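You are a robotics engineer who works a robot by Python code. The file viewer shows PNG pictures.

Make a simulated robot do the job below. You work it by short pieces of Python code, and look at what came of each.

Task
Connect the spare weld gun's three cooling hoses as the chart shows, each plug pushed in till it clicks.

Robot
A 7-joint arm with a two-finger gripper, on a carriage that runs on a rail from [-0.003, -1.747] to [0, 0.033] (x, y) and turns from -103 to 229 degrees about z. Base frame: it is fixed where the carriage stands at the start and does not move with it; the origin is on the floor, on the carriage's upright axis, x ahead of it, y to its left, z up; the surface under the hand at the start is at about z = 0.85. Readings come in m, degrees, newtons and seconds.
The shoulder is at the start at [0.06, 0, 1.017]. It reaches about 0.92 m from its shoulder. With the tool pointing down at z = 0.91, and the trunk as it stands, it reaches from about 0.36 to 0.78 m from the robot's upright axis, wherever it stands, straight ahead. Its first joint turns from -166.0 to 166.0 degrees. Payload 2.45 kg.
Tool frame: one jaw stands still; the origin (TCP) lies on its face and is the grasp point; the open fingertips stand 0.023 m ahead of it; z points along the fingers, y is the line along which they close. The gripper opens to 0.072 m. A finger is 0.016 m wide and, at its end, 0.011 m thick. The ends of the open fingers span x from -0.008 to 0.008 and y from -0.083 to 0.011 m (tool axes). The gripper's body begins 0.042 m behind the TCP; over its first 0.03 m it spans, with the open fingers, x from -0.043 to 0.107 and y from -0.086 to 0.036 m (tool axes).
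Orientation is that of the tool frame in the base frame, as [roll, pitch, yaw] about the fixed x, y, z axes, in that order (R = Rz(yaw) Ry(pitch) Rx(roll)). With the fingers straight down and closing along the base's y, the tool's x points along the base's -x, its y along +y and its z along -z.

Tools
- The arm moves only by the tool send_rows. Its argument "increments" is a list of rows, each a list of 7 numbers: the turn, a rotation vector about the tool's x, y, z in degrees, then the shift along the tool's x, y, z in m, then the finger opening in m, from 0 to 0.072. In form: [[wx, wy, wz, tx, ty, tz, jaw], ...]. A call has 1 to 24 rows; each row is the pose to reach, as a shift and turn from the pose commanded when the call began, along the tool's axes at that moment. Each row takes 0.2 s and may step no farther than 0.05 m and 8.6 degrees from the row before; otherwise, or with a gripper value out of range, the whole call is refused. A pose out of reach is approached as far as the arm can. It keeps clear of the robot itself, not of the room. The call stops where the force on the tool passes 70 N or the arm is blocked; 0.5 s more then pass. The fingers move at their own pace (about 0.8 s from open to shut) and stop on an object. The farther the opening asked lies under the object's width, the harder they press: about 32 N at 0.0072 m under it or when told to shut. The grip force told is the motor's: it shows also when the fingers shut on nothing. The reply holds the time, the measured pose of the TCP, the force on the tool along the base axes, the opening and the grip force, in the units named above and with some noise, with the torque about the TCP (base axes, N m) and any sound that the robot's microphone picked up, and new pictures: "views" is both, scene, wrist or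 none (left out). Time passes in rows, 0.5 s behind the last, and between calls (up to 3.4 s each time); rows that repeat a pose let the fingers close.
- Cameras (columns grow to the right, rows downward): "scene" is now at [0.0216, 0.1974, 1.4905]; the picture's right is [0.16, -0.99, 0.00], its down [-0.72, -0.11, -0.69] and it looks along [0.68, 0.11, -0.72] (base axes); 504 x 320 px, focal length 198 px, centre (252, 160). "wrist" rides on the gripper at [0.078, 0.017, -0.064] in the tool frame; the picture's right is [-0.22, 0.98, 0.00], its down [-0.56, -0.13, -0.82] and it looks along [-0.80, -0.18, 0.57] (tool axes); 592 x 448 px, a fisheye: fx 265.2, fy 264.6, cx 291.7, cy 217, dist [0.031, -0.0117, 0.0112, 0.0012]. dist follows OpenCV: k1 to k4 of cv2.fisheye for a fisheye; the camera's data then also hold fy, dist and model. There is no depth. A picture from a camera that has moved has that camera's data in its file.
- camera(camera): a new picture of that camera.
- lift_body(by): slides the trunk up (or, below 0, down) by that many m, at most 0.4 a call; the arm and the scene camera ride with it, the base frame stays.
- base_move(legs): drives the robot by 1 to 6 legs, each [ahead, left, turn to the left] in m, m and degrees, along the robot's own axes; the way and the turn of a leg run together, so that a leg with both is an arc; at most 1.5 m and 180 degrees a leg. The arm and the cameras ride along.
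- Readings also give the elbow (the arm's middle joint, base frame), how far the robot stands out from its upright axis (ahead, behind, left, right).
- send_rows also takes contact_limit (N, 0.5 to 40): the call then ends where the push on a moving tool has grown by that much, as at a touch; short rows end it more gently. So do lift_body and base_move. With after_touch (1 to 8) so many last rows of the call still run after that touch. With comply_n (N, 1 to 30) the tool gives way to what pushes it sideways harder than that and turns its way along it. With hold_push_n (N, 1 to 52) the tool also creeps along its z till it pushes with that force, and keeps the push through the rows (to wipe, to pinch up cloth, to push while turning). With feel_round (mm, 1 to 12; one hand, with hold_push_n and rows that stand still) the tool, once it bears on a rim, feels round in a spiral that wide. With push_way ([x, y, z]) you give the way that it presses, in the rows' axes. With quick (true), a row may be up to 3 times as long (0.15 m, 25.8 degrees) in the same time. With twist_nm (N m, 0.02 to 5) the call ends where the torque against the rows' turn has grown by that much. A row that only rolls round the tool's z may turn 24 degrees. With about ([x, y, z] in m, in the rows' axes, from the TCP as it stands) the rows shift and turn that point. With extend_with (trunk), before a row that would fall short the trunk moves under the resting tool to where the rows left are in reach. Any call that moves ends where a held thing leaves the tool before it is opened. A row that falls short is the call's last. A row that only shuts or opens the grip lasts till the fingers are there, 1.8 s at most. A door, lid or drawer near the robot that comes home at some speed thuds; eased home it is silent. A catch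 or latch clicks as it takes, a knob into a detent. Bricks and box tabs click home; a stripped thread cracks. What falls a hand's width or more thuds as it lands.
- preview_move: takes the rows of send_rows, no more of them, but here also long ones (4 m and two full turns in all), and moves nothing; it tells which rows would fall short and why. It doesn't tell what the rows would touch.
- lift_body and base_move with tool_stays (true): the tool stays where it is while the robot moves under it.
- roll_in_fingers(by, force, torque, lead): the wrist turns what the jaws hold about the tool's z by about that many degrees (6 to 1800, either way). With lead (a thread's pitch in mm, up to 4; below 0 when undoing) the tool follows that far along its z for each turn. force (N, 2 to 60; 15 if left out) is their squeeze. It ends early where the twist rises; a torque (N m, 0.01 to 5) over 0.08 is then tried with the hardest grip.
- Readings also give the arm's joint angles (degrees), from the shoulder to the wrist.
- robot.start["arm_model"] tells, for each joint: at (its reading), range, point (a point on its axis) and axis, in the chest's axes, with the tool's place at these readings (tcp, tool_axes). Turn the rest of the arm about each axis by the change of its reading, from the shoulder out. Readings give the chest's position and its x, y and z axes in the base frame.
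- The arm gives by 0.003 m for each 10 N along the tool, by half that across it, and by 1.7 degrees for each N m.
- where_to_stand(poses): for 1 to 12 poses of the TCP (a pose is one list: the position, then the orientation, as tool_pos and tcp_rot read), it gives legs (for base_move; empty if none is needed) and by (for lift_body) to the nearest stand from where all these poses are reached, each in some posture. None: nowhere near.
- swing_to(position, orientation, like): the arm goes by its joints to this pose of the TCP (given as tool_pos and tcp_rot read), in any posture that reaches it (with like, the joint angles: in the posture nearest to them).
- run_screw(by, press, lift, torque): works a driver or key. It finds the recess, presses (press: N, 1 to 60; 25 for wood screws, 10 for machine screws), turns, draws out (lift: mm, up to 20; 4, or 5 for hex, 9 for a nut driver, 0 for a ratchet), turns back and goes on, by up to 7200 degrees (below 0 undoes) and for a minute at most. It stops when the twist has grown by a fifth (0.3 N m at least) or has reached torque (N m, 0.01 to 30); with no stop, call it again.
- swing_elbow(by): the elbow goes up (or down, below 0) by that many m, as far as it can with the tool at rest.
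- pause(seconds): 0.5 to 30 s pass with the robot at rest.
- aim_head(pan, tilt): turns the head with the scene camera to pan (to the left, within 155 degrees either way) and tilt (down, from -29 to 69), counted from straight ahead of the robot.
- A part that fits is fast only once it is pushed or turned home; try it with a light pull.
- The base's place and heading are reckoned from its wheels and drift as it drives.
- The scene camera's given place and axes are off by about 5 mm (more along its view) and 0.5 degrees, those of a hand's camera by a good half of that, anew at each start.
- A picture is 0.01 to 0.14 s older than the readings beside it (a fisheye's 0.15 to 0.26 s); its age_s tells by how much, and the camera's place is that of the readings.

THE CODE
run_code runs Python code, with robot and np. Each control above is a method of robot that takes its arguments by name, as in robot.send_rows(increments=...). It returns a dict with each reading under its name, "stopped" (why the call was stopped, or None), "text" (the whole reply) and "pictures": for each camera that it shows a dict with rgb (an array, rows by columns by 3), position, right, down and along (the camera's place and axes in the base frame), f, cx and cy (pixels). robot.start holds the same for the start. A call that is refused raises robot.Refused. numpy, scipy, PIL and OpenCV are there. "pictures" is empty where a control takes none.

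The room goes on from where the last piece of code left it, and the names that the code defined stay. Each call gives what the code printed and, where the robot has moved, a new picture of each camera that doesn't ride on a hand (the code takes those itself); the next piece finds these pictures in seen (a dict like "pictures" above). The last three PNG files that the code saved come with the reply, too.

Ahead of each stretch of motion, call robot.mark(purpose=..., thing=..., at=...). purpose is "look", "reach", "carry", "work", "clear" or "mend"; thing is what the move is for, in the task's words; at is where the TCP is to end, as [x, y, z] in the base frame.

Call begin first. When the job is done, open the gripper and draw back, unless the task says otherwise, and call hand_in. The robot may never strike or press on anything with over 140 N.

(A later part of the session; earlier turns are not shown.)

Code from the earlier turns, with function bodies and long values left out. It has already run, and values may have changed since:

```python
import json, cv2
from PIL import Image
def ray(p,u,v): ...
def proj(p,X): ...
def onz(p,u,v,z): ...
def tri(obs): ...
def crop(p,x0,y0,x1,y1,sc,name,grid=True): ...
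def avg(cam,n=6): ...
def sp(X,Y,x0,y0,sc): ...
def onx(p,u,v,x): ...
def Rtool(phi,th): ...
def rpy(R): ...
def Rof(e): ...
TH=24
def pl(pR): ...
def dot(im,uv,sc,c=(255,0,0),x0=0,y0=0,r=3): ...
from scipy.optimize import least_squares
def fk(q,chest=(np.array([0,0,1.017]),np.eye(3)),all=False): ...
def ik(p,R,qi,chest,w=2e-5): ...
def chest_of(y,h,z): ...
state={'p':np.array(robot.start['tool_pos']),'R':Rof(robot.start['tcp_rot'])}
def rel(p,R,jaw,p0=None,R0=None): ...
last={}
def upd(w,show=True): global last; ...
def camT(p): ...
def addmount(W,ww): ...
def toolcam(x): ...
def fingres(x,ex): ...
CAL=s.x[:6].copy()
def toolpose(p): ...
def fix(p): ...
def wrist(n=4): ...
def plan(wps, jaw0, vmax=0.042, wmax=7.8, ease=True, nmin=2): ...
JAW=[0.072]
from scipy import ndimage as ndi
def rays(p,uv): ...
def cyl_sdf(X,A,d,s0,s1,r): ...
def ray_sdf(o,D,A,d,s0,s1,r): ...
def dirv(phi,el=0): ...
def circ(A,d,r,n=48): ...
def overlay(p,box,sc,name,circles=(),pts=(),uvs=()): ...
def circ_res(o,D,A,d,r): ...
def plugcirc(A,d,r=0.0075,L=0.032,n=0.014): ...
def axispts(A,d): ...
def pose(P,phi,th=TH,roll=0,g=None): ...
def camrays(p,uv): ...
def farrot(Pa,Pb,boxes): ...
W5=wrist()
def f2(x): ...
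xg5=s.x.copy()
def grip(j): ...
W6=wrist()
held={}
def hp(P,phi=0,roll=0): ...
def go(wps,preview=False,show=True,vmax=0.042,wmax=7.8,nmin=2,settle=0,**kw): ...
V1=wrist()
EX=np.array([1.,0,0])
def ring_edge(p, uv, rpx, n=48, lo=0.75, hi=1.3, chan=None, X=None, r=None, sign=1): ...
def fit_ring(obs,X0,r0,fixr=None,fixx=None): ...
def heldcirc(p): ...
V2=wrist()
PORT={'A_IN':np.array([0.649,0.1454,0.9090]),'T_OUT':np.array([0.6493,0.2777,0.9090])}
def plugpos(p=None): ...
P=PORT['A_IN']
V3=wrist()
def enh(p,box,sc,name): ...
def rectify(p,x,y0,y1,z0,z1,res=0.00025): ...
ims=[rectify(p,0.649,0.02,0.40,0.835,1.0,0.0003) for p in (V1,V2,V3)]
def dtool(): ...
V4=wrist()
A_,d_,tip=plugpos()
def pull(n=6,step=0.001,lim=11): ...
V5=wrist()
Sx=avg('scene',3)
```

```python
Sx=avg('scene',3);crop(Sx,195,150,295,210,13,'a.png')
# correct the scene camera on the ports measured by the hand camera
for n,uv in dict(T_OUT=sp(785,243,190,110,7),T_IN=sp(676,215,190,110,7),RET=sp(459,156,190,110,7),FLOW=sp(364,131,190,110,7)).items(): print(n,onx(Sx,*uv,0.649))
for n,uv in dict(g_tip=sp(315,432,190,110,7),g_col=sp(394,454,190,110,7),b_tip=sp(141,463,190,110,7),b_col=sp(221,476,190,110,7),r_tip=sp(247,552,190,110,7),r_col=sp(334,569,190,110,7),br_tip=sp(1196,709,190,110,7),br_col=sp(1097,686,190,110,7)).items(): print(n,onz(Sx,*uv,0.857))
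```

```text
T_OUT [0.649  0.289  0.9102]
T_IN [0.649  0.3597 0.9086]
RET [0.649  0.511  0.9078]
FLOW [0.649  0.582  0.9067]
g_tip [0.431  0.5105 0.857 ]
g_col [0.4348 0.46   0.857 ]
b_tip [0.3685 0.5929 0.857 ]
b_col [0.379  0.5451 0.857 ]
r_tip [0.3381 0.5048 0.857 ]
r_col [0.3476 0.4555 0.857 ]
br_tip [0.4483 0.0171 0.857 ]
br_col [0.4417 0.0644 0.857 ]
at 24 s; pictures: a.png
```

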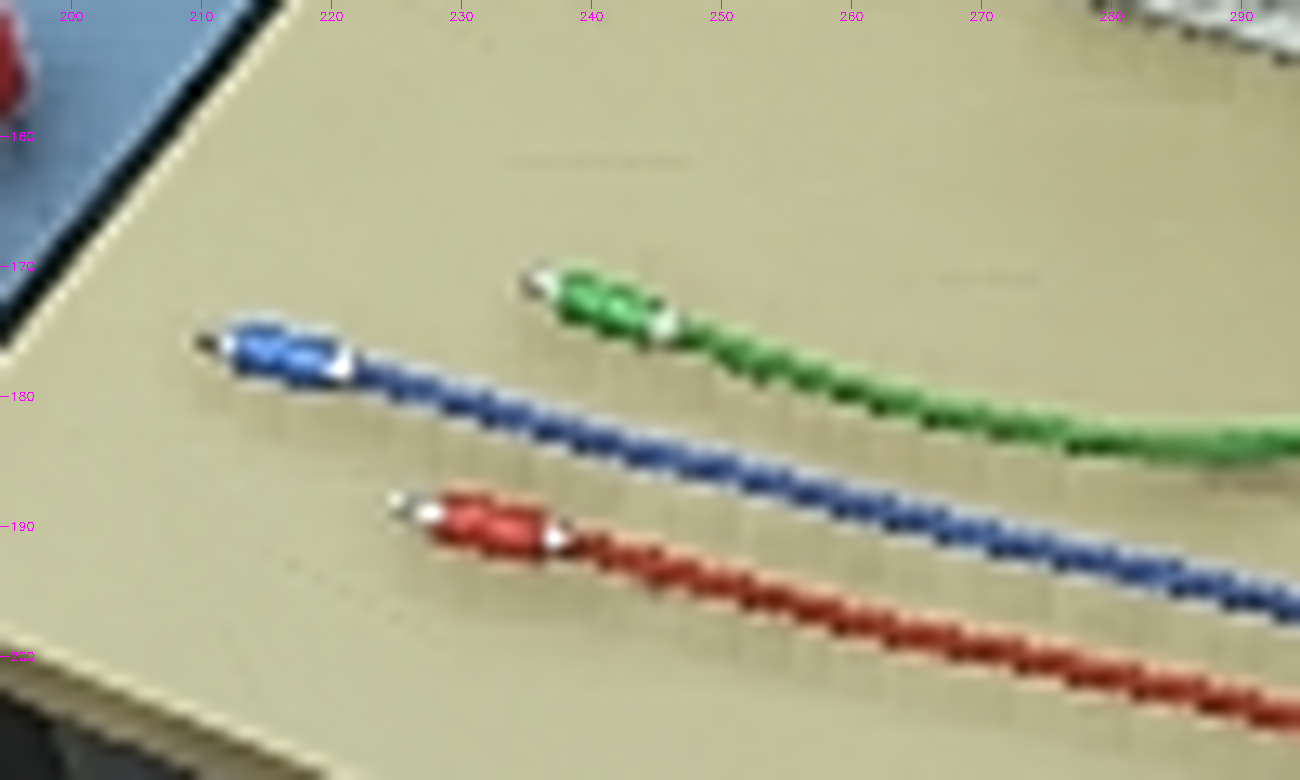

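```python
RP,LP,NP=0.008,0.032,0.0138
def gpose(A,phi,h=0.0,gap=0.002,back=0.023,th=TH):
    # tool pose for a plug lying with its shoulder at A; h lifts it
    return pose(np.array(A)-dirv(phi)*back+[0,0,h],phi,th,0,np.array([0,-RP-gap,0.0185]))
def release(nextwps,j=0.032,**kw):
    p0,R0=state['p'].copy(),state['R'].copy()
    up=p0+R0@[0,0.002,-0.035]
    JAW[0]=j
    out=plan([(up,R0,j)]+nextwps,j)
    return out
def run(out,pre=(),settle=0,show=True,**kw):
    p0,R0=state['p'],state['R']; out=list(pre)+list(out)+[out[-1]]*settle
    k=int(np.ceil(len(out)/24)); m=int(np.ceil(len(out)/k))
    for i in range(0,len(out),m):
        ch=out[i:i+m]
        w=upd(robot.send_rows(increments=[rel(*o,p0,R0) for o in ch],**kw),show)
        JAW[0]=ch[-1][2]; p0,R0=ch[-1][0],ch[-1][1]
        if w['stopped']: print('STOPPED',w['stopped']); break
    return w
def check(out):
    st=max(1,int(np.ceil(len(out)/24))); oo=out[::-1][::st][::-1]
    print(len(out),robot.preview_move(increments=[rel(*o) for o in oo])['text'])
    ch=(np.array(last['chest position']),np.array(last['chest axes']).T);q=np.array(last['joint angles'])
    for i,o_ in enumerate(out):
        q,e,er=ik(o_[0],o_[1],q,ch)
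        if i%4==0 or i==len(out)-1: print(o_[0].round(3),q.round(0),round(e,4))
Ag=np.array([0.428,0.487,0.857]);phg=95
mid=pose([0.56,0.21,0.995],25)
out=release([(*mid,0.032),(*gpose(Ag,phg,0.055),0.034)])
check(out)
```

```text
14 every row is in reach
[0.603 0.153 0.953] [ 13.  33.  14. 108. -41.  23.  37.] 0.0
[0.539 0.229 1.013] [ 24.  26.  37. 113. -37.  28.   9.] 0.0
[0.479 0.33  1.   ] [ 23.  32.  51. 114. -39.  30. -10.] 0.0
[0.426 0.443 0.94 ] [ 10.  46.  54. 107. -47.  34. -25.] 0.0
[0.421 0.456 0.929] [  8.  48.  54. 106. -48.  34. -27.] 0.0
at 24 s; pictures: scene
```

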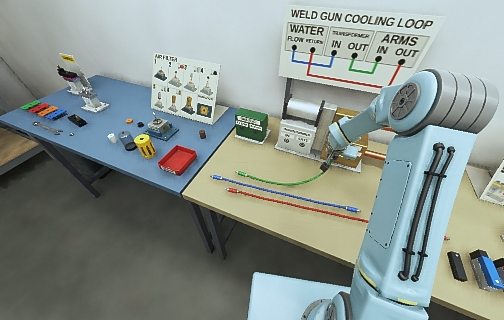

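```python
def letgo(thing,j=0.032,gap=0.002):
    p0,R0=state['p'].copy(),state['R'].copy()
    end=p0+R0@[0,gap,-0.045]
    robot.mark(purpose='clear',thing=thing,at=[float(x) for x in end])
    rows=[[0,0,0,0,0,0,j],[0,0,0,0,gap,-0.006,j],[0,0,0,0,gap,-0.024,j],[0,0,0,0,gap,-0.045,j]]
    w=upd(robot.send_rows(increments=rows)); JAW[0]=j
    state['p']=end; state['R']=R0
    return w
letgo('green hose plug in ARMS IN')
robot.mark(purpose='reach',thing='green hose, free plug',at=[float(x) for x in gpose(Ag,phg)[0]])
go([(*mid,0.032),(*gpose(Ag,phg,0.055),0.034)],settle=2)
H1=wrist(); Sx=avg('scene',3)
crop(H1,0,0,592,448,2,'a.png'); crop(H1,220,0,380,170,7,'b.png');crop(Sx,190,90,380,230,7,'c.png')
```

```text
t: 25.9 | tool_pos: [0.5943, 0.154, 0.9696] | tcp_rot: [179.4, 23.6, -178.9] | ft_force: [-0.6, 0.0, -0.4] | torque: [0.01, -0.01, 0.03] | grip_width: 0.0322 | grasp_force: 0.0 | joint angles: [13.5, 29.9, 15.3, 109.2, -40.4, 25.0, 35.4] | joints allow a turn about the tool's z of: [240.0, -220.0] | chest position: [-0.0001, 0.0295, 1.0176]
t: 28.9 | tool_pos: [0.4199, 0.4546, 0.9286] | tcp_rot: [179.6, 23.9, -85.1] | ft_force: [0.7, 0.6, -0.5] | mean force: [-0.23, 0.22, -0.05] | torque: [-0.03, 0.0, 0.0] | grip_width: 0.0335 | grasp_force: 0.1 | joint angles: [7.9, 47.9, 53.3, 105.6, -47.3, 34.2, -28.0] | joints allow a turn about the tool's z of: [310.0, -160.0] | chest position: [-0.0002, 0.0294, 1.0178]
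at 29 s; pictures: scene, a.png, b.png, c.png
```

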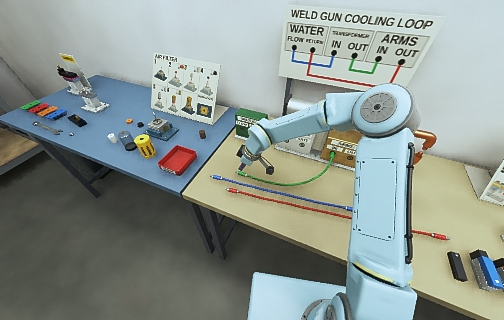

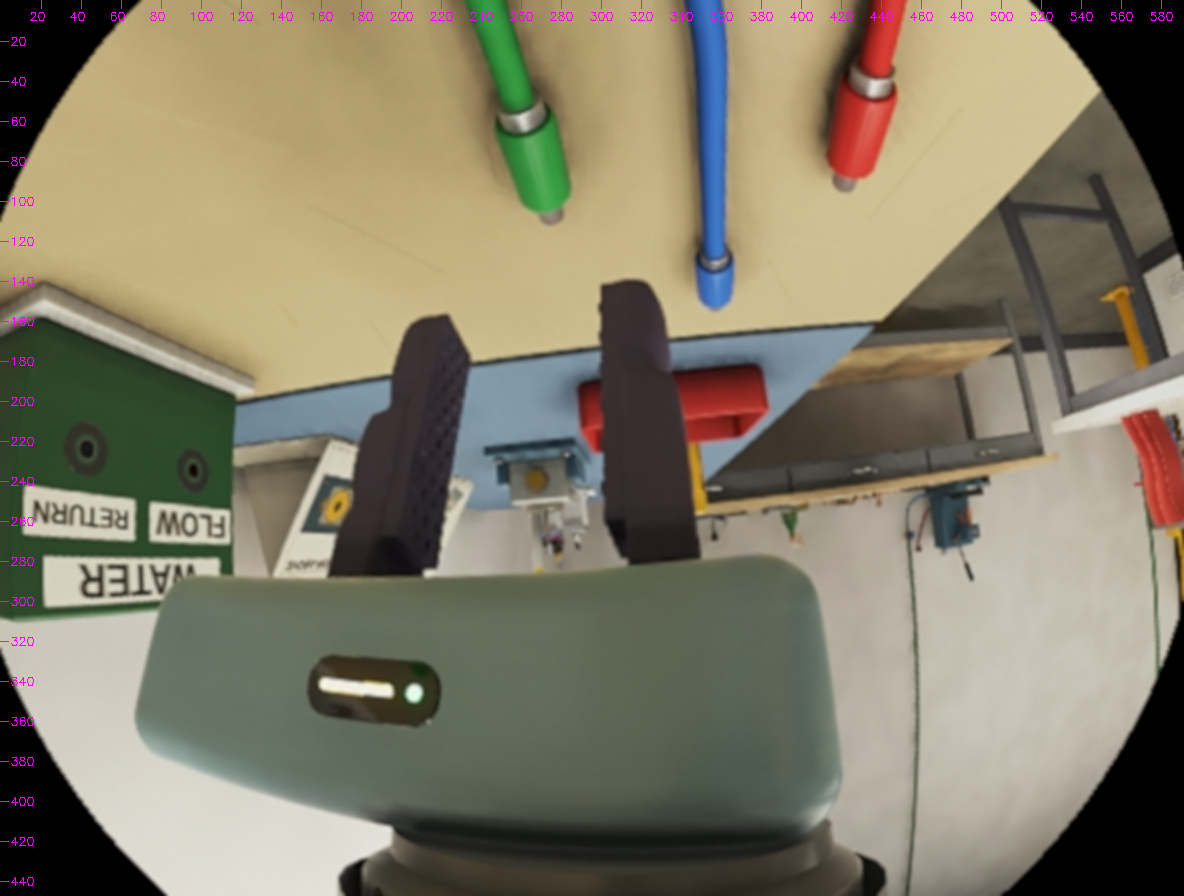

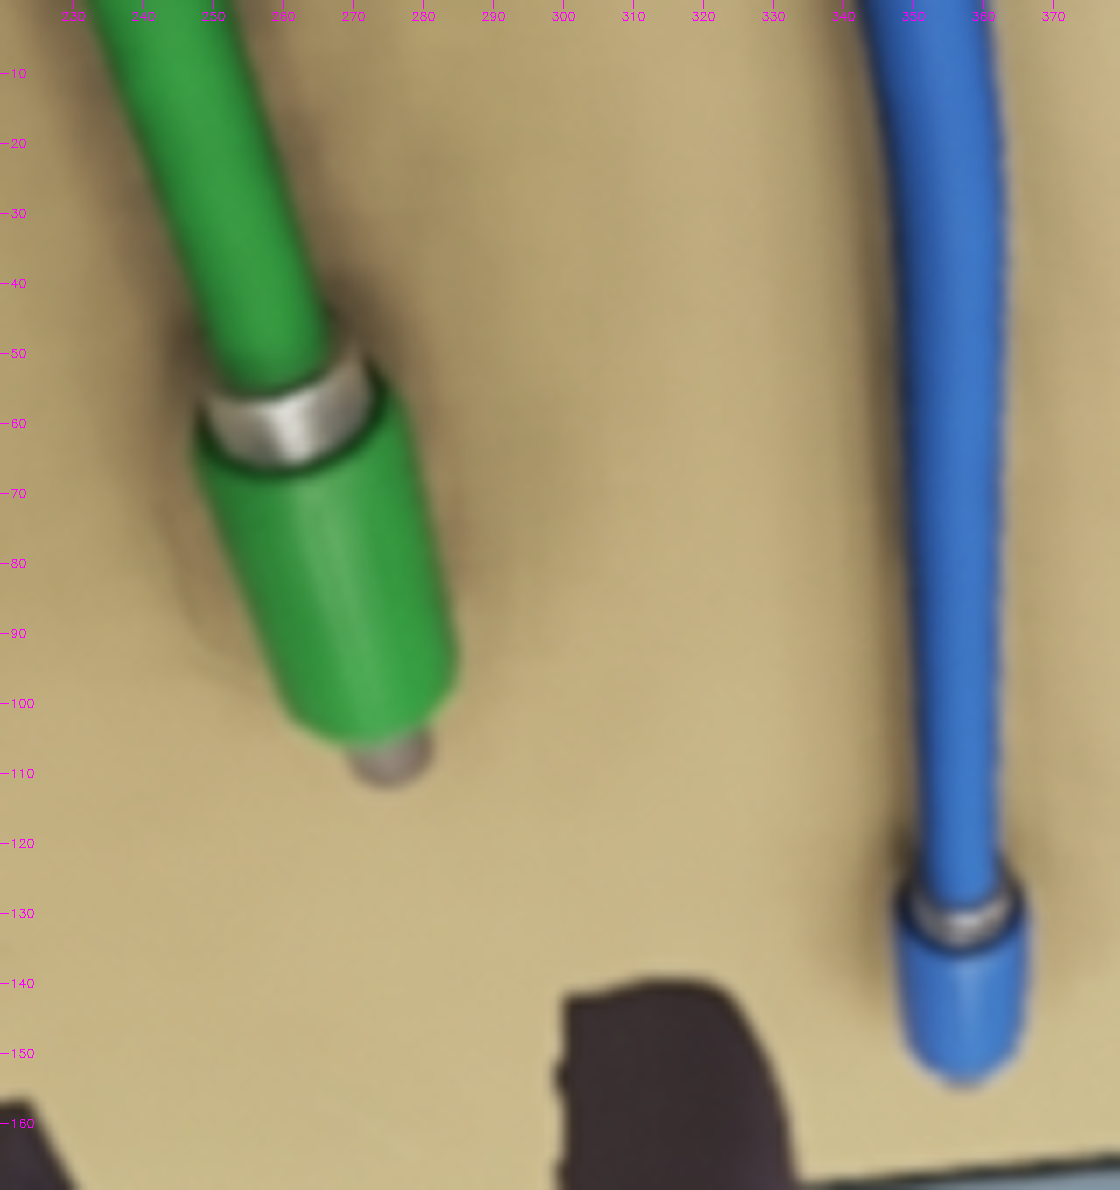

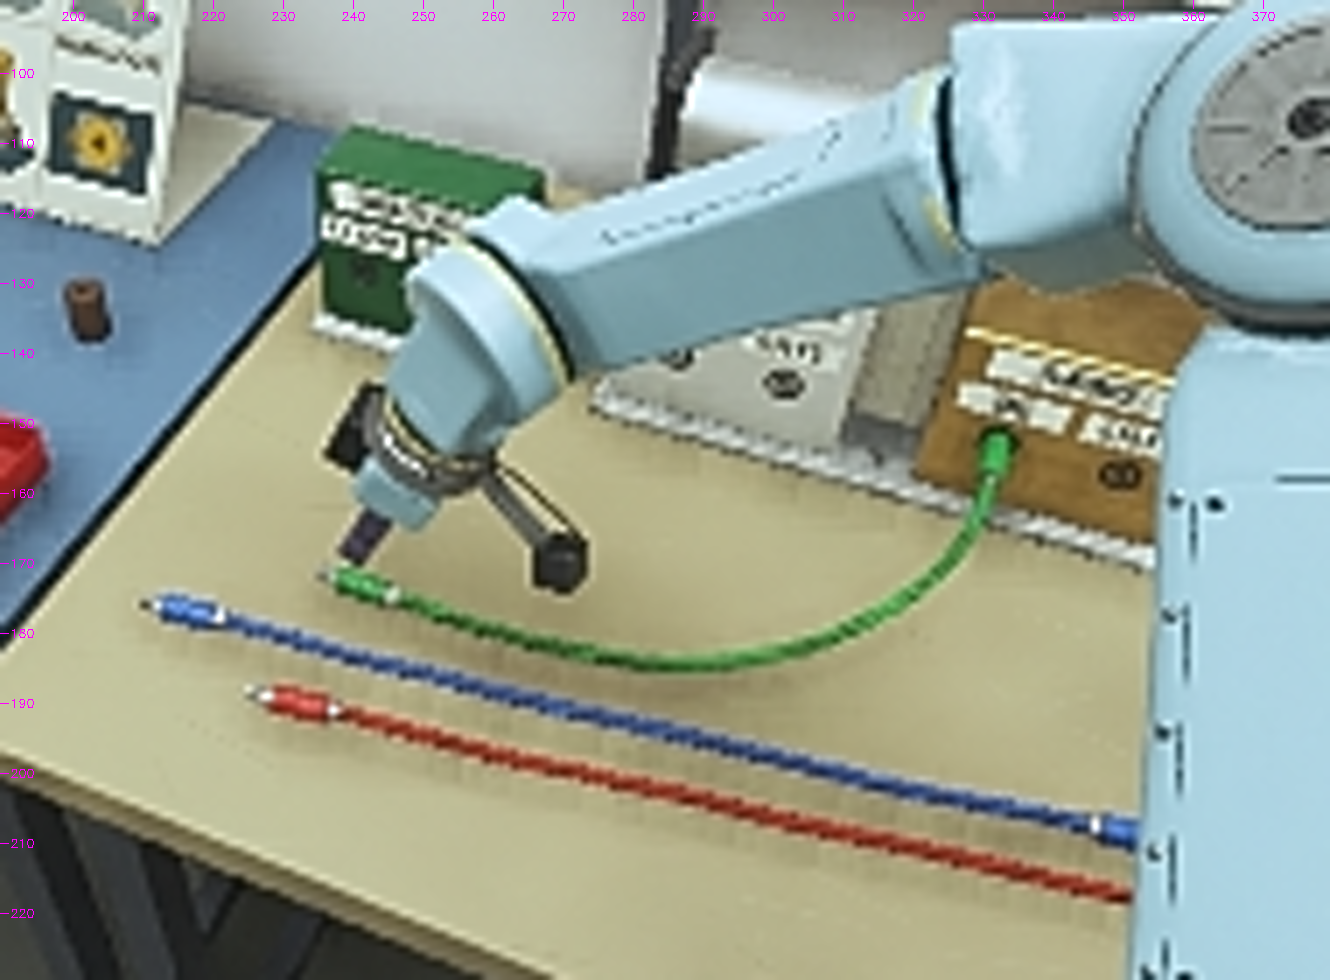

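```python
def chroma(p,col):
    im=p['rgb'].astype(float)+2; s_=im.sum(2)
    if col=='g': return (im[...,1]-im[...,0])/s_
    if col=='b': return (im[...,2]-im[...,0])/s_
    return (im[...,0]-im[...,1])/s_
def silh(p,A,d,r=RP,L=LP):
    # silhouette points of the body: both sides and the far rim, with outward normals in the picture
    from scipy.spatial import ConvexHull
    P3=np.array(circ(A,d,r,72)[:-1]+circ(A-d*L,d,r,72)[:-1]); uv=np.array([proj(p,X) for X in P3]); h=ConvexHull(uv).vertices
    out=[];c=uv.mean(0)
    for i,j in zip(h,np.roll(h,-1)):
        e=uv[j]-uv[i]; n=np.array([e[1],-e[0]]);n/=np.linalg.norm(n); n*=np.sign(n@(uv[i]-c))
        if (i<71)!=(j<71):
            for t in np.linspace(0.15,0.9,12):
                a,b=(i,j) if i>=71 else (j,i)
                out.append((proj(p,P3[a]+(P3[b]-P3[a])*t),n))
        elif i<71: out.append(((uv[i]+uv[j])/2,n))
    return out
def edges(p,col,A,d,w,ok=None):
    c=chroma(p,col); lum=p['rgb'].astype(float); pts=[]
    for uv,n in silh(p,A,d):
        if ok and not ok(uv): continue
        k=np.linspace(-w,w,int(8*w)+1); P=uv+k[:,None]*n
        if P[:,1].min()<1: continue
        v=np.stack([ndi.map_coordinates(lum[...,i],[P[:,1],P[:,0]],order=3,mode='nearest') for i in range(3)],1)
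        cc=ndi.map_coordinates(c,[P[:,1],P[:,0]],order=3,mode='nearest')
        g=-np.gradient(ndi.gaussian_filter1d(cc,2)); i=np.argmax(g)
        if not(1<i<len(k)-2) or g[i]<0.004: continue
        # refine: half way between the inner and the outer colour
        a=max(i-8,0);b=min(i+8,len(k)-1); ax=v[b]-v[a]
        if np.linalg.norm(ax)<12: continue
        t=(v[a:b+1]-v[a])@ax/(ax@ax); j=np.argmax(t>=0.5)
        if j==0: continue
        f_=a+j-1+(0.5-t[j-1])/(t[j]-t[j-1]); pts.append(uv+np.interp(f_,np.arange(len(k)),k)*n)
    return np.array(pts)
def fitplug(p,col,A,phi,z,freez=False,ws=(7,4,3,3),ok=None):
    x=np.array([A[0],A[1],phi,z])
    for w in ws:
        pts=edges(p,col,np.array([x[0],x[1],x[3]]),dirv(x[2]),w,ok); D=rays(p,pts)
        def f(x): return np.r_[1000*ray_sdf(p['position'],D,np.array([x[0],x[1],x[3]]),dirv(x[2]),-LP,0,RP),(x[3]-z)*(1 if freez else 1e5)]
        s=least_squares(f,x,x_scale=[.001,.001,1,.001],loss='soft_l1',f_scale=0.15); x=s.x
    return np.array([x[0],x[1],x[3]]),x[2],pts,np.median(np.abs(s.fun))
def pc(A,d): return plugcirc(A,d,RP,LP,NP)
ZA=0.857
def guess(p,uvs,uvr,z=ZA):
    a=onz(p,*uvs,z);b=onz(p,*uvr,z); return a,np.degrees(np.arctan2(*(a-b)[[1,0]]))
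res={}
for nm,col,a,b in [('g','g',(272,96),(261,57)),('r','r',(424,79),(435,38)),('b','b',(357,146),(356.5,128))]:
    A0,ph0=guess(H1,a,b)
    for fz in (True,False):
        A1,ph1,pts,e=fitplug(H1,col,A0,ph0,ZA,fz,ws=(4,3,3)); print(nm,fz,A1,round(ph1,2),len(pts),round(e,3))
    res[nm]=(A1,ph1,pts)
overlay(H1,(230,10,470,170),6,'a.png',sum([pc(v[0],dirv(v[1])) for v in res.values()],[]),uvs=np.vstack([v[2] for v in res.values()]))
# the first plug again, by the same method
for fz in (True,False): print('W5',fitplug(W5,'g',xg5[:3],xg5[3],0.856,fz,ws=(4,3,3),ok=lambda uv:uv[0]<296 and uv[1]>160)[:2])
```

```text
g True [0.4347 0.491  0.8521] 89.46 57 0.055
g False [0.4339 0.4841 0.857 ] 89.35 57 0.264
r True [0.3369 0.4888 0.8502] 97.86 58 0.047
r False [0.3421 0.4797 0.857 ] 97.89 58 0.277
b True [0.3715 0.5841 0.8497] 97.0 58 0.14
b False [0.3748 0.567  0.857 ] 96.92 58 0.467
Traceback (most recent call last):
  File "code34", line 56, in <module>
    for fz in (True,False): print('W5',fitplug(W5,'g',xg5[:3],xg5[3],0.856,fz,ws=(4,3,3),ok=lambda uv:uv[0]<296 and uv[1]>160)[:2])
                                       ~~~~~~~^^^^^^^^^^^^^^^^^^^^^^^^^^^^^^^^^^^^^^^^^^^^^^^^^^^^^^^^^^^^^^^^^^^^^^^^^^^^^^^^
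  File "code34", line 42, in fitplug
    s=least_squares(f,x,x_scale=[.001,.001,1,.001],loss='soft_l1',f_scale=0.15); x=s.x
  File "code34", line 41, in f
    def f(x): return np.r_[1000*ray_sdf(p['position'],D,np.array([x[0],x[1],x[3]]),dirv(x[2]),-LP,0,RP),(x[3]-z)*(1 if freez else 1e5)]
                                ~~~~~~~^^^^^^^^^^^^^^^^^^^^^^^^^^^^^^^^^^^^^^^^^^^^^^^^^^^^^^^^^^^^^^^^
  File "code12", line 10, in ray_sdf
    t0=(A+d*(s0+s1)/2-o)@D.T; lo=t0-0.04; hi=t0+0.04
       ~~~~~~~~~~~~~~~~~^~~~
ValueError: matmul: Input operand 1 has a mismatch in its core dimension 0, with gufunc signature (n?,k),(k,m?)->(n?,m?) (size 0 is different from 3)
at 29 s; pictures: a.png
```

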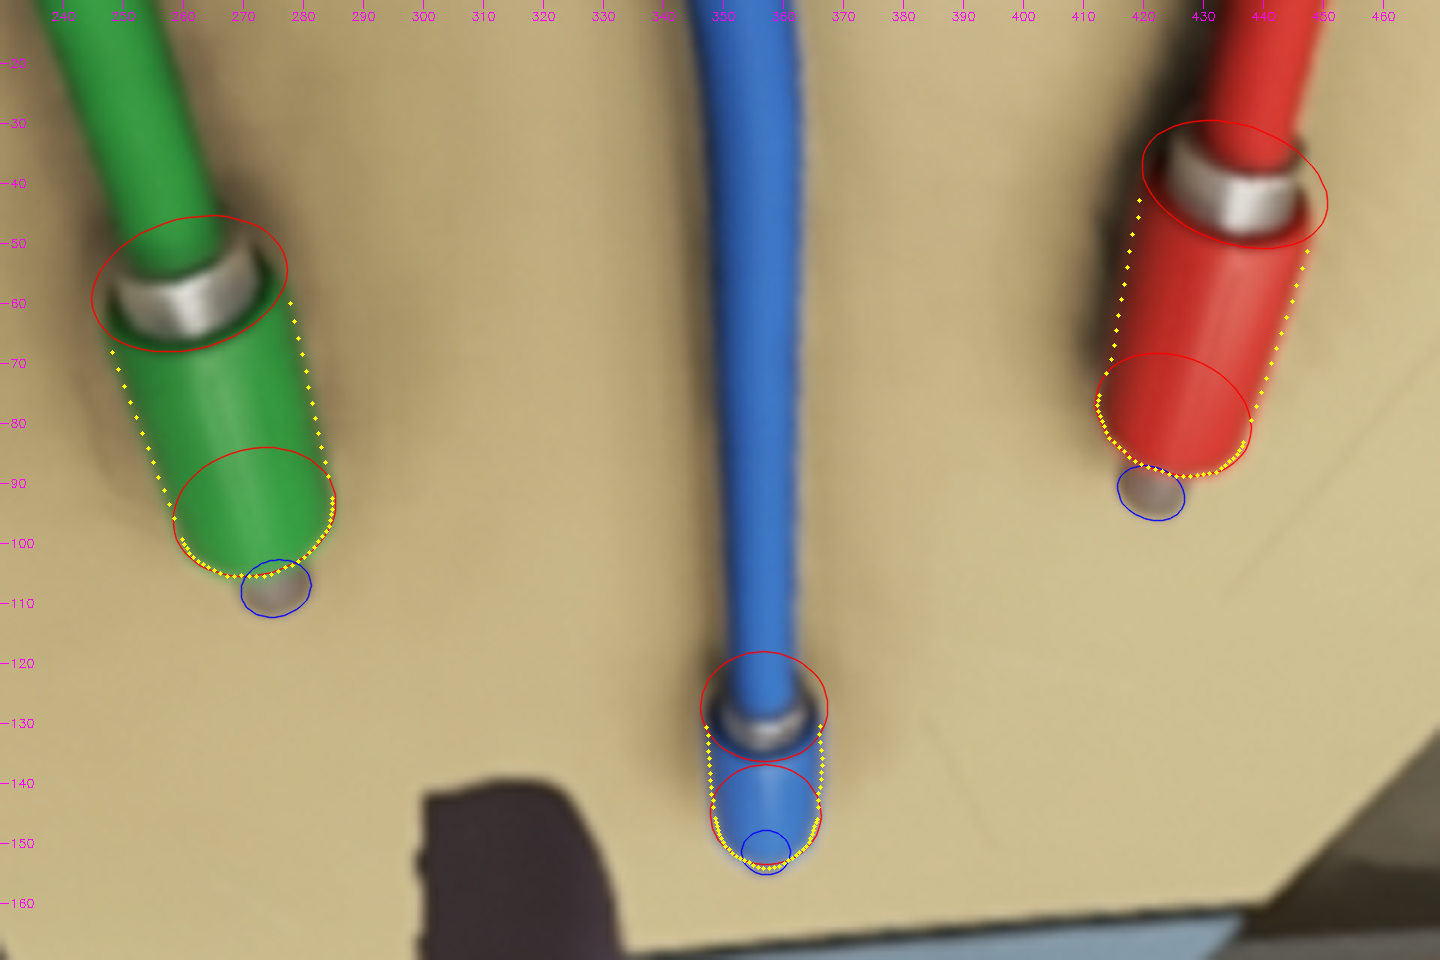

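```python
ZA=0.856
Ag,phg,pts,e=fitplug(H1,'g',res['g'][0],res['g'][1],ZA,ws=(3,3)); print(Ag,phg)
def descend(A,phi,j=0.034,back=0.022,h1=0.012):
    go([(*gpose(A,phi,0.03,back=back),j),(*gpose(A,phi,h1,back=back),j)],vmax=0.022,show=False)
    state['p'],state['R']=gpose(A,phi,h1,back=back)
    w=go([(*gpose(A,phi,-0.006,back=back),j)],vmax=0.003,contact_limit=3)
    return w
w=descend(Ag,phg)
H2=wrist(); print('tip low',(H2['tp']+H2['tR']@[0.008,0,0.023])[2],'in tool',H2['tR'].T@(Ag-H2['tp']))
overlay(H2,(210,100,350,220),8,'a.png',pc(Ag,dirv(phg)))
```

```text
[0.4341 0.4855 0.856 ] 89.37937397143138
t: 31.5 | tool_pos: [0.4234, 0.4575, 0.8744] | tcp_rot: [-179.9, 24.1, -90.3] | ft_force: [1.0, 0.2, 0.3] | torque: [-0.01, 0.01, 0.03] | grip_width: 0.0335 | grasp_force: 0.1 | joint angles: [1.7, 49.6, 43.1, 107.6, -48.9, 22.6, -16.0] | joints allow a turn about the tool's z of: [300.0, -170.0] | chest position: [-0.0002, 0.0294, 1.0178] | stopped in row 6: the force on the tool changed by as much as was asked; the commanded pose now lies on the row's line, as far along as the tool got
STOPPED stopped in row 6: the force on the tool changed by as much as was asked; the commanded pose now lies on the row's line, as far along as the tool got
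tip low 0.8498594568487149 in tool [-0.0189 -0.0104  0.0283]
at 32 s; pictures: scene, a.png
```

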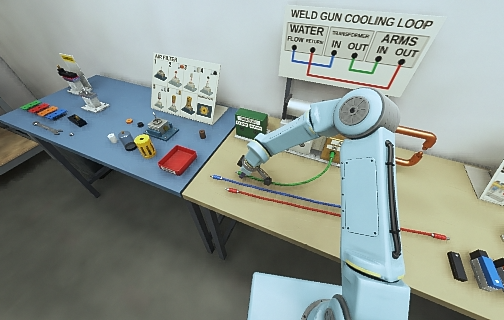

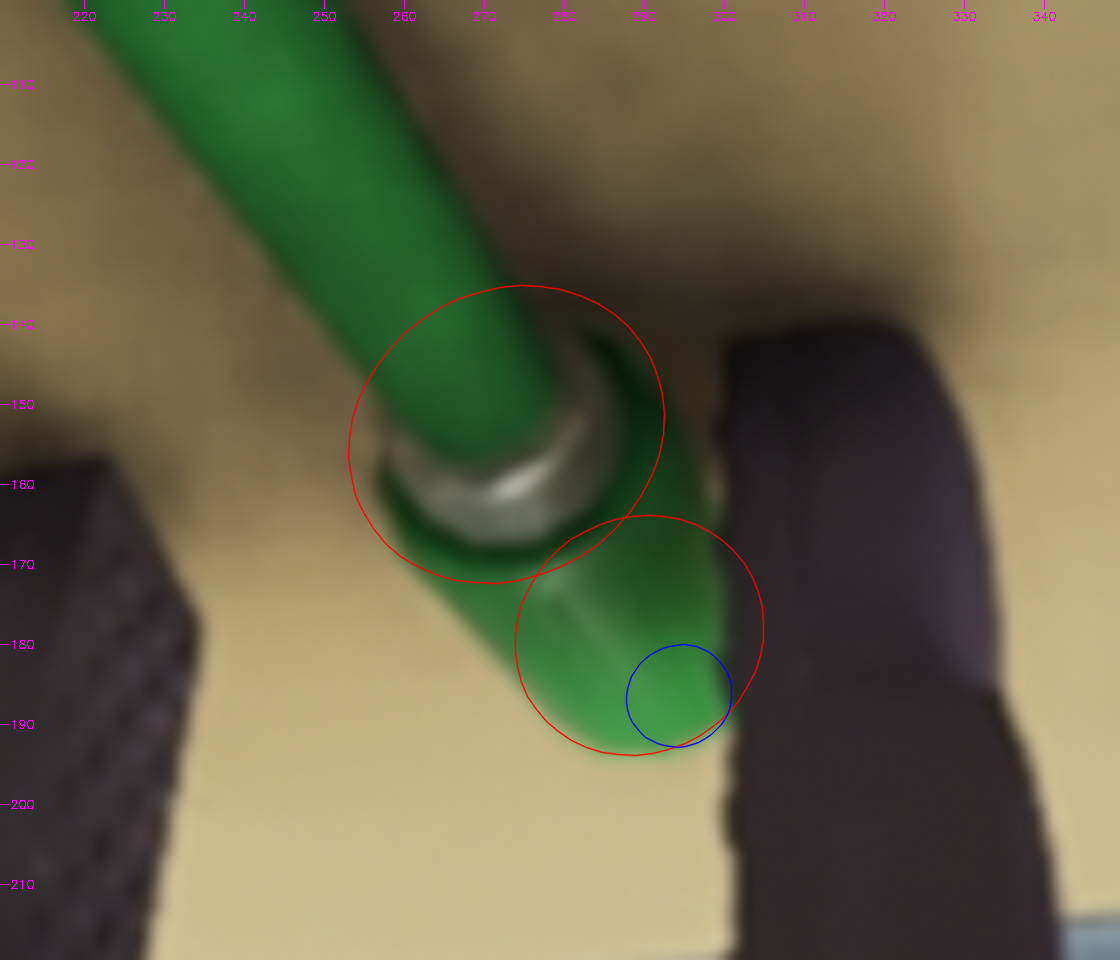

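```python
def close_on(gap=0.002,up=0.0005):
    s_=state['R'].T@np.array([0,0,up])+[0,-gap,0]
    r_=[0,0,0,*[float(x) for x in s_],0.0]
    w=upd(robot.send_rows(increments=[r_,r_])); JAW[0]=0.0; return w
ZT=(H2['tp']+H2['tR']@[0.008,0,0.023])[2]
close_on()
H3=wrist(); print(H3['tp'],rpy(H3['tR']))
def toolframe_pic(p):
    q=dict(p); tc=toolcam(CAL)
    for k in('position','right','down','along'): q[k]=tc[k]
    return q
overlay(H3,(230,120,330,215),11,'a.png',heldcirc(H3))
overlay(W6,(230,120,330,215),11,'b.png',heldcirc(W6))
```

```text
t: 32.0 | tool_pos: [0.4253, 0.4576, 0.8747] | tcp_rot: [-179.9, 24.1, -90.3] | ft_force: [0.3, -0.2, -1.1] | torque: [0.02, 0.0, 0.0] | grip_width: 0.0152 | grasp_force: 14.7 | joint angles: [1.8, 49.8, 43.3, 107.1, -48.9, 23.0, -16.4] | joints allow a turn about the tool's z of: [300.0, -170.0] | chest position: [-0.0002, 0.0294, 1.0178]
[0.4251 0.4566 0.8749] [-179.8849   24.1074  -90.3588]
at 32 s; pictures: scene, a.png, b.png
```

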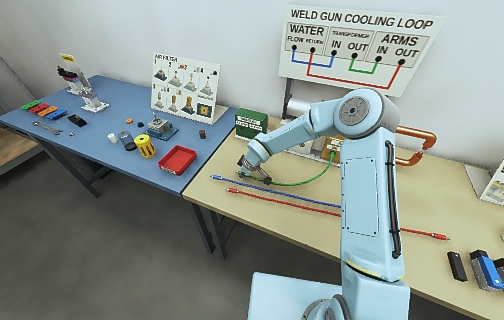

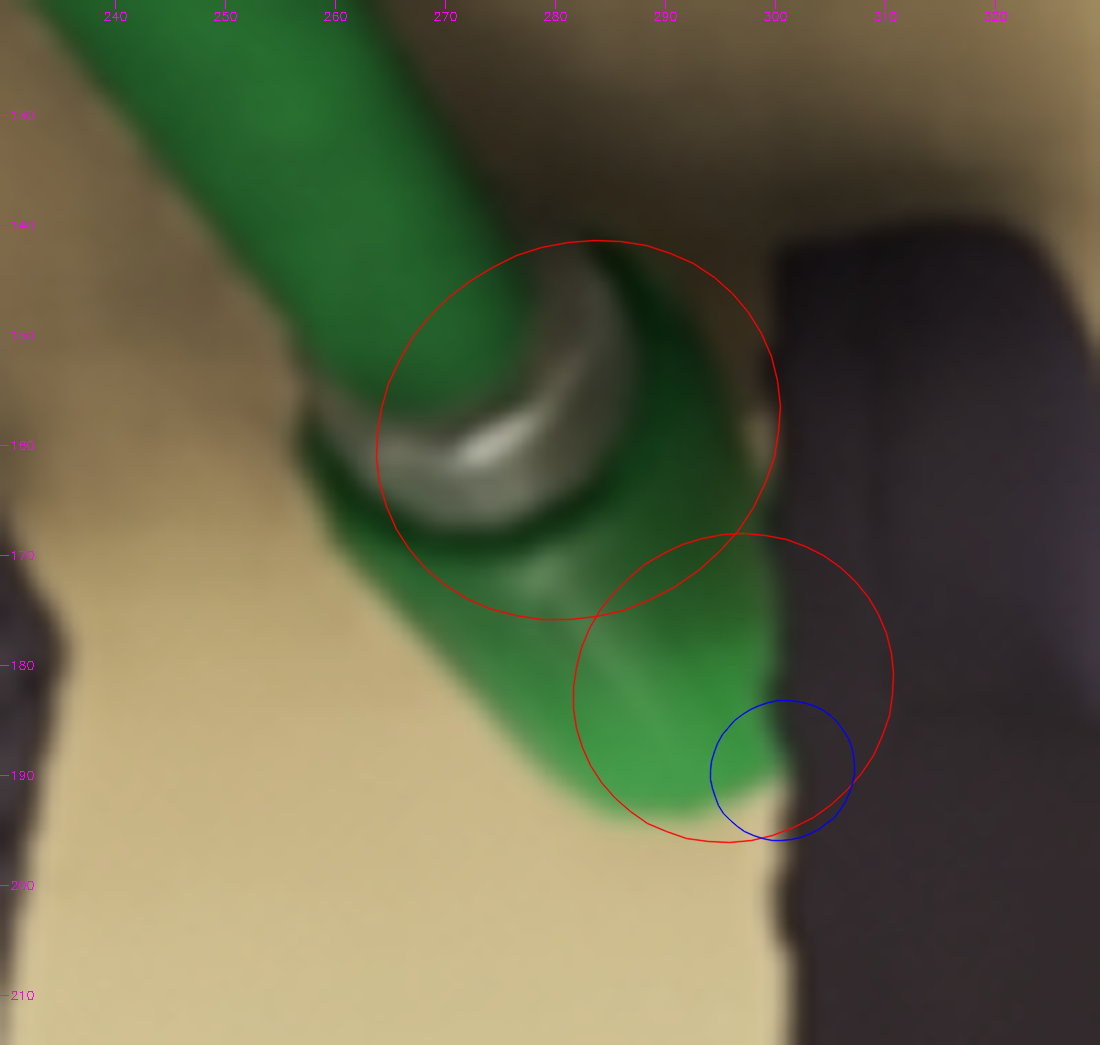

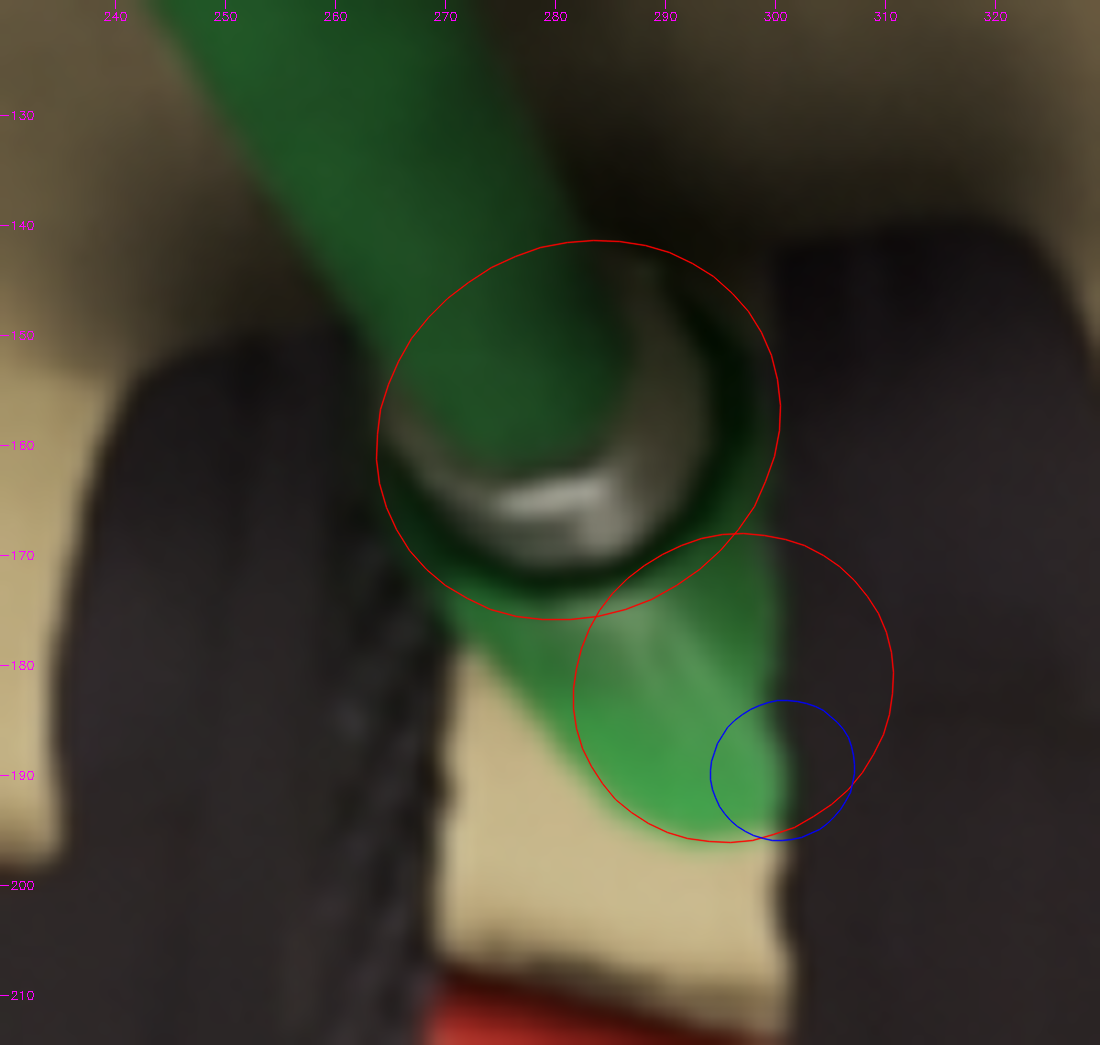

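```python
H3=wrist(); print(H3['tp'],rpy(H3['tR']),H3['age_s'])
overlay(H3,(230,120,330,215),11,'a.png',heldcirc(H3))
```

```text
[0.4251 0.4566 0.8749] [-179.8849   24.1074  -90.3588] 0.254
at 32 s; pictures: a.png
```

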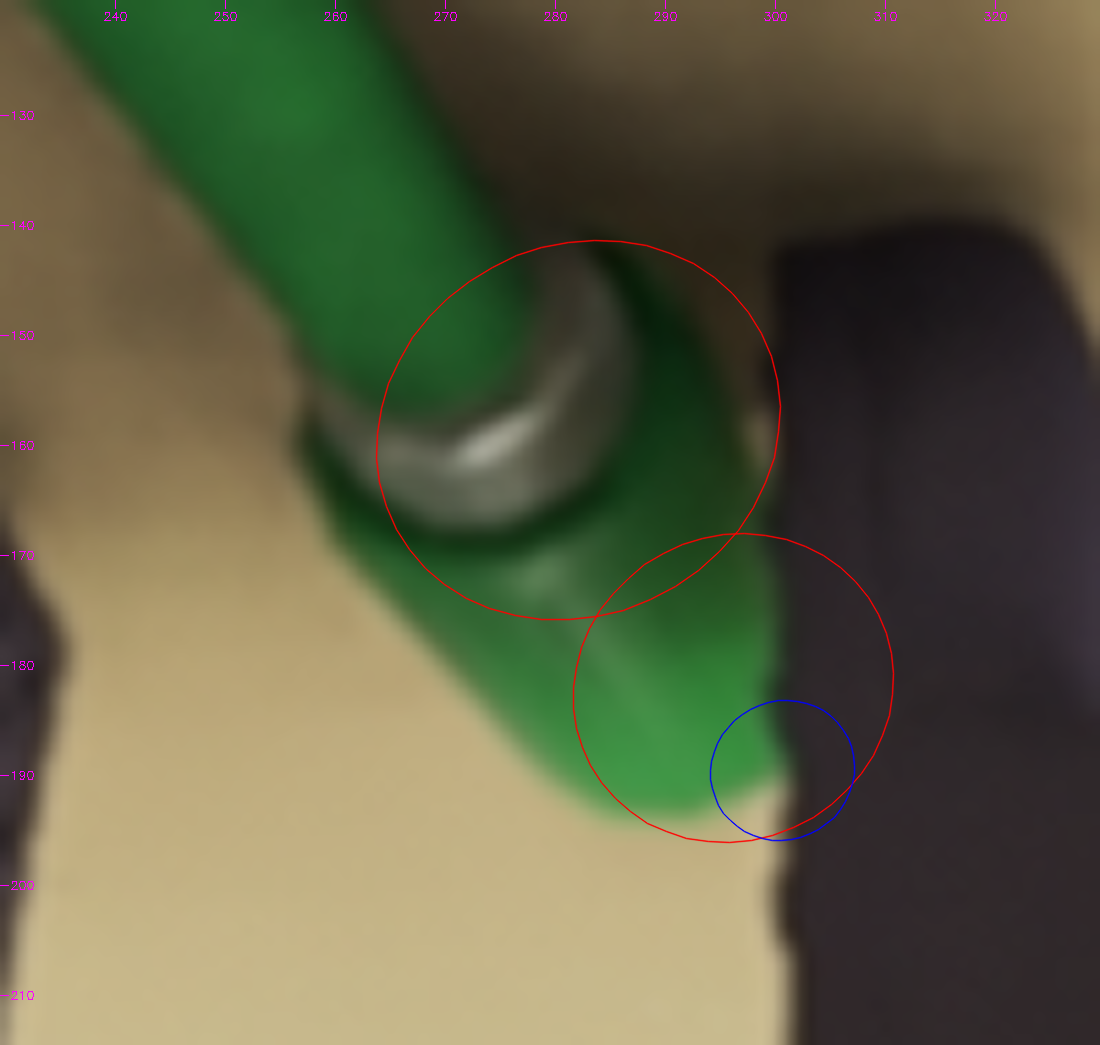

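```python
XF=0.6455
def seth(p,A,phi):
    At=p['tR'].T@(A-p['tp']); At[1]=-0.0075
    dt=p['tR'].T@dirv(phi); held.update(A=At,th=np.degrees(np.arctan2(dt[2],-dt[0]))); print(held)
seth(H3,Ag,phg)
for nm,p_,X in [('T_OUT V2',V2,[0.649,0.278,0.909]),('T_OUT V3',V3,[0.649,0.278,0.909]),('T_IN V3',V3,[0.649,0.349,0.909]),('A_OUT V3',V3,[0.649,0.074,0.909]),('A_IN V2',V2,[0.649,0.1455,0.909]),('T_OUT V5',V5,[0.649,0.278,0.909]),('A_OUT V5',V5,[0.649,0.074,0.909])]:
    e_=ring_edge(p_,None,None,X=np.array(X),r=0.0119,lo=0.7,hi=1.35); print(nm,fit_ring([(p_,e_)],X,0.012,fixx=XF))
PORT['T_OUT']=np.array([XF,0.2745,0.9105]); P=PORT['T_OUT']
wps=[(*hp([0.438,0.482,0.885],87),0),(*hp([0.50,0.425,0.925],55),0),(*hp([0.575,0.325,0.922],18),0),(*hp(P+[-0.030,0,0],0),0)]
out=plan(wps,0.0,vmax=0.035); check(out)
robot.mark(purpose='carry',thing='green hose plug to TRANSFORMER OUT',at=[float(x) for x in hp(P)[0]])
run(out,pre=[(state['p'],state['R'],0.0)],settle=2)
U1=wrist(); A_,d_,tip=plugpos(); print(A_-P,d_)
crop(U1,0,0,592,448,2,'a.png')
overlay(U1,(230,120,350,240),9,'b.png',heldcirc(U1)+[(P,EX,0.0117,(0,255,255)),(P,EX,0.0042,(0,255,255))])
```

```text
{'A': array([-0.0187, -0.0075,  0.029 ]), 'th': np.float64(24.107870062551637)}
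T_OUT V2 (array([0.6455, 0.2742, 0.9102, 0.0116]), np.float64(0.045365673245851765))
T_OUT V3 (array([0.6455, 0.2751, 0.9108, 0.0116]), np.float64(0.042247595077532854))
T_IN V3 (array([0.6455, 0.3447, 0.9109, 0.0116]), np.float64(0.08212912526239097))
A_OUT V3 (array([0.6455, 0.0761, 0.9106, 0.0117]), np.float64(0.11464602976929243))
A_IN V2 (array([0.6455, 0.145 , 0.91  , 0.0117]), np.float64(0.08240020674582516))
T_OUT V5 (array([0.6455, 0.2737, 0.9115, 0.0116]), np.float64(0.04721221464137025))
A_OUT V5 (array([0.6455, 0.0758, 0.9119, 0.0117]), np.float64(0.1337363117177529))
13 every row is in reach
[0.427 0.455 0.897] [  3.  48.  45. 107. -48.  25. -17.] 0.0
[0.473 0.41  0.944] [ -1.  36.  32. 109. -41.  22.   8.] 0.0
[0.53  0.341 0.942] [-10.  33.  11. 109. -38.  20.  32.] 0.0
[0.587 0.282 0.929] [-14.  37.  -2. 103. -35.  24.  47.] 0.0
t: 35.3 | tool_pos: [0.5867, 0.2834, 0.9304] | tcp_rot: [180.0, 24.2, -179.9] | ft_force: [-0.9, 1.7, -1.1] | mean force: [-0.19, 0.52, -0.66] | torque: [0.02, -0.01, -0.04] | grip_width: 0.0144 | grasp_force: 31.7 | joint angles: [-13.3, 36.8, -0.9, 102.9, -35.9, 24.4, 47.5] | joints allow a turn about the tool's z of: [220.0, -240.0] | chest position: [-0.0003, 0.0295, 1.0175]
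[-0.0313  0.0013 -0.0002] [ 1.      0.0008 -0.    ]
at 35 s; pictures: scene, a.png, b.png
```

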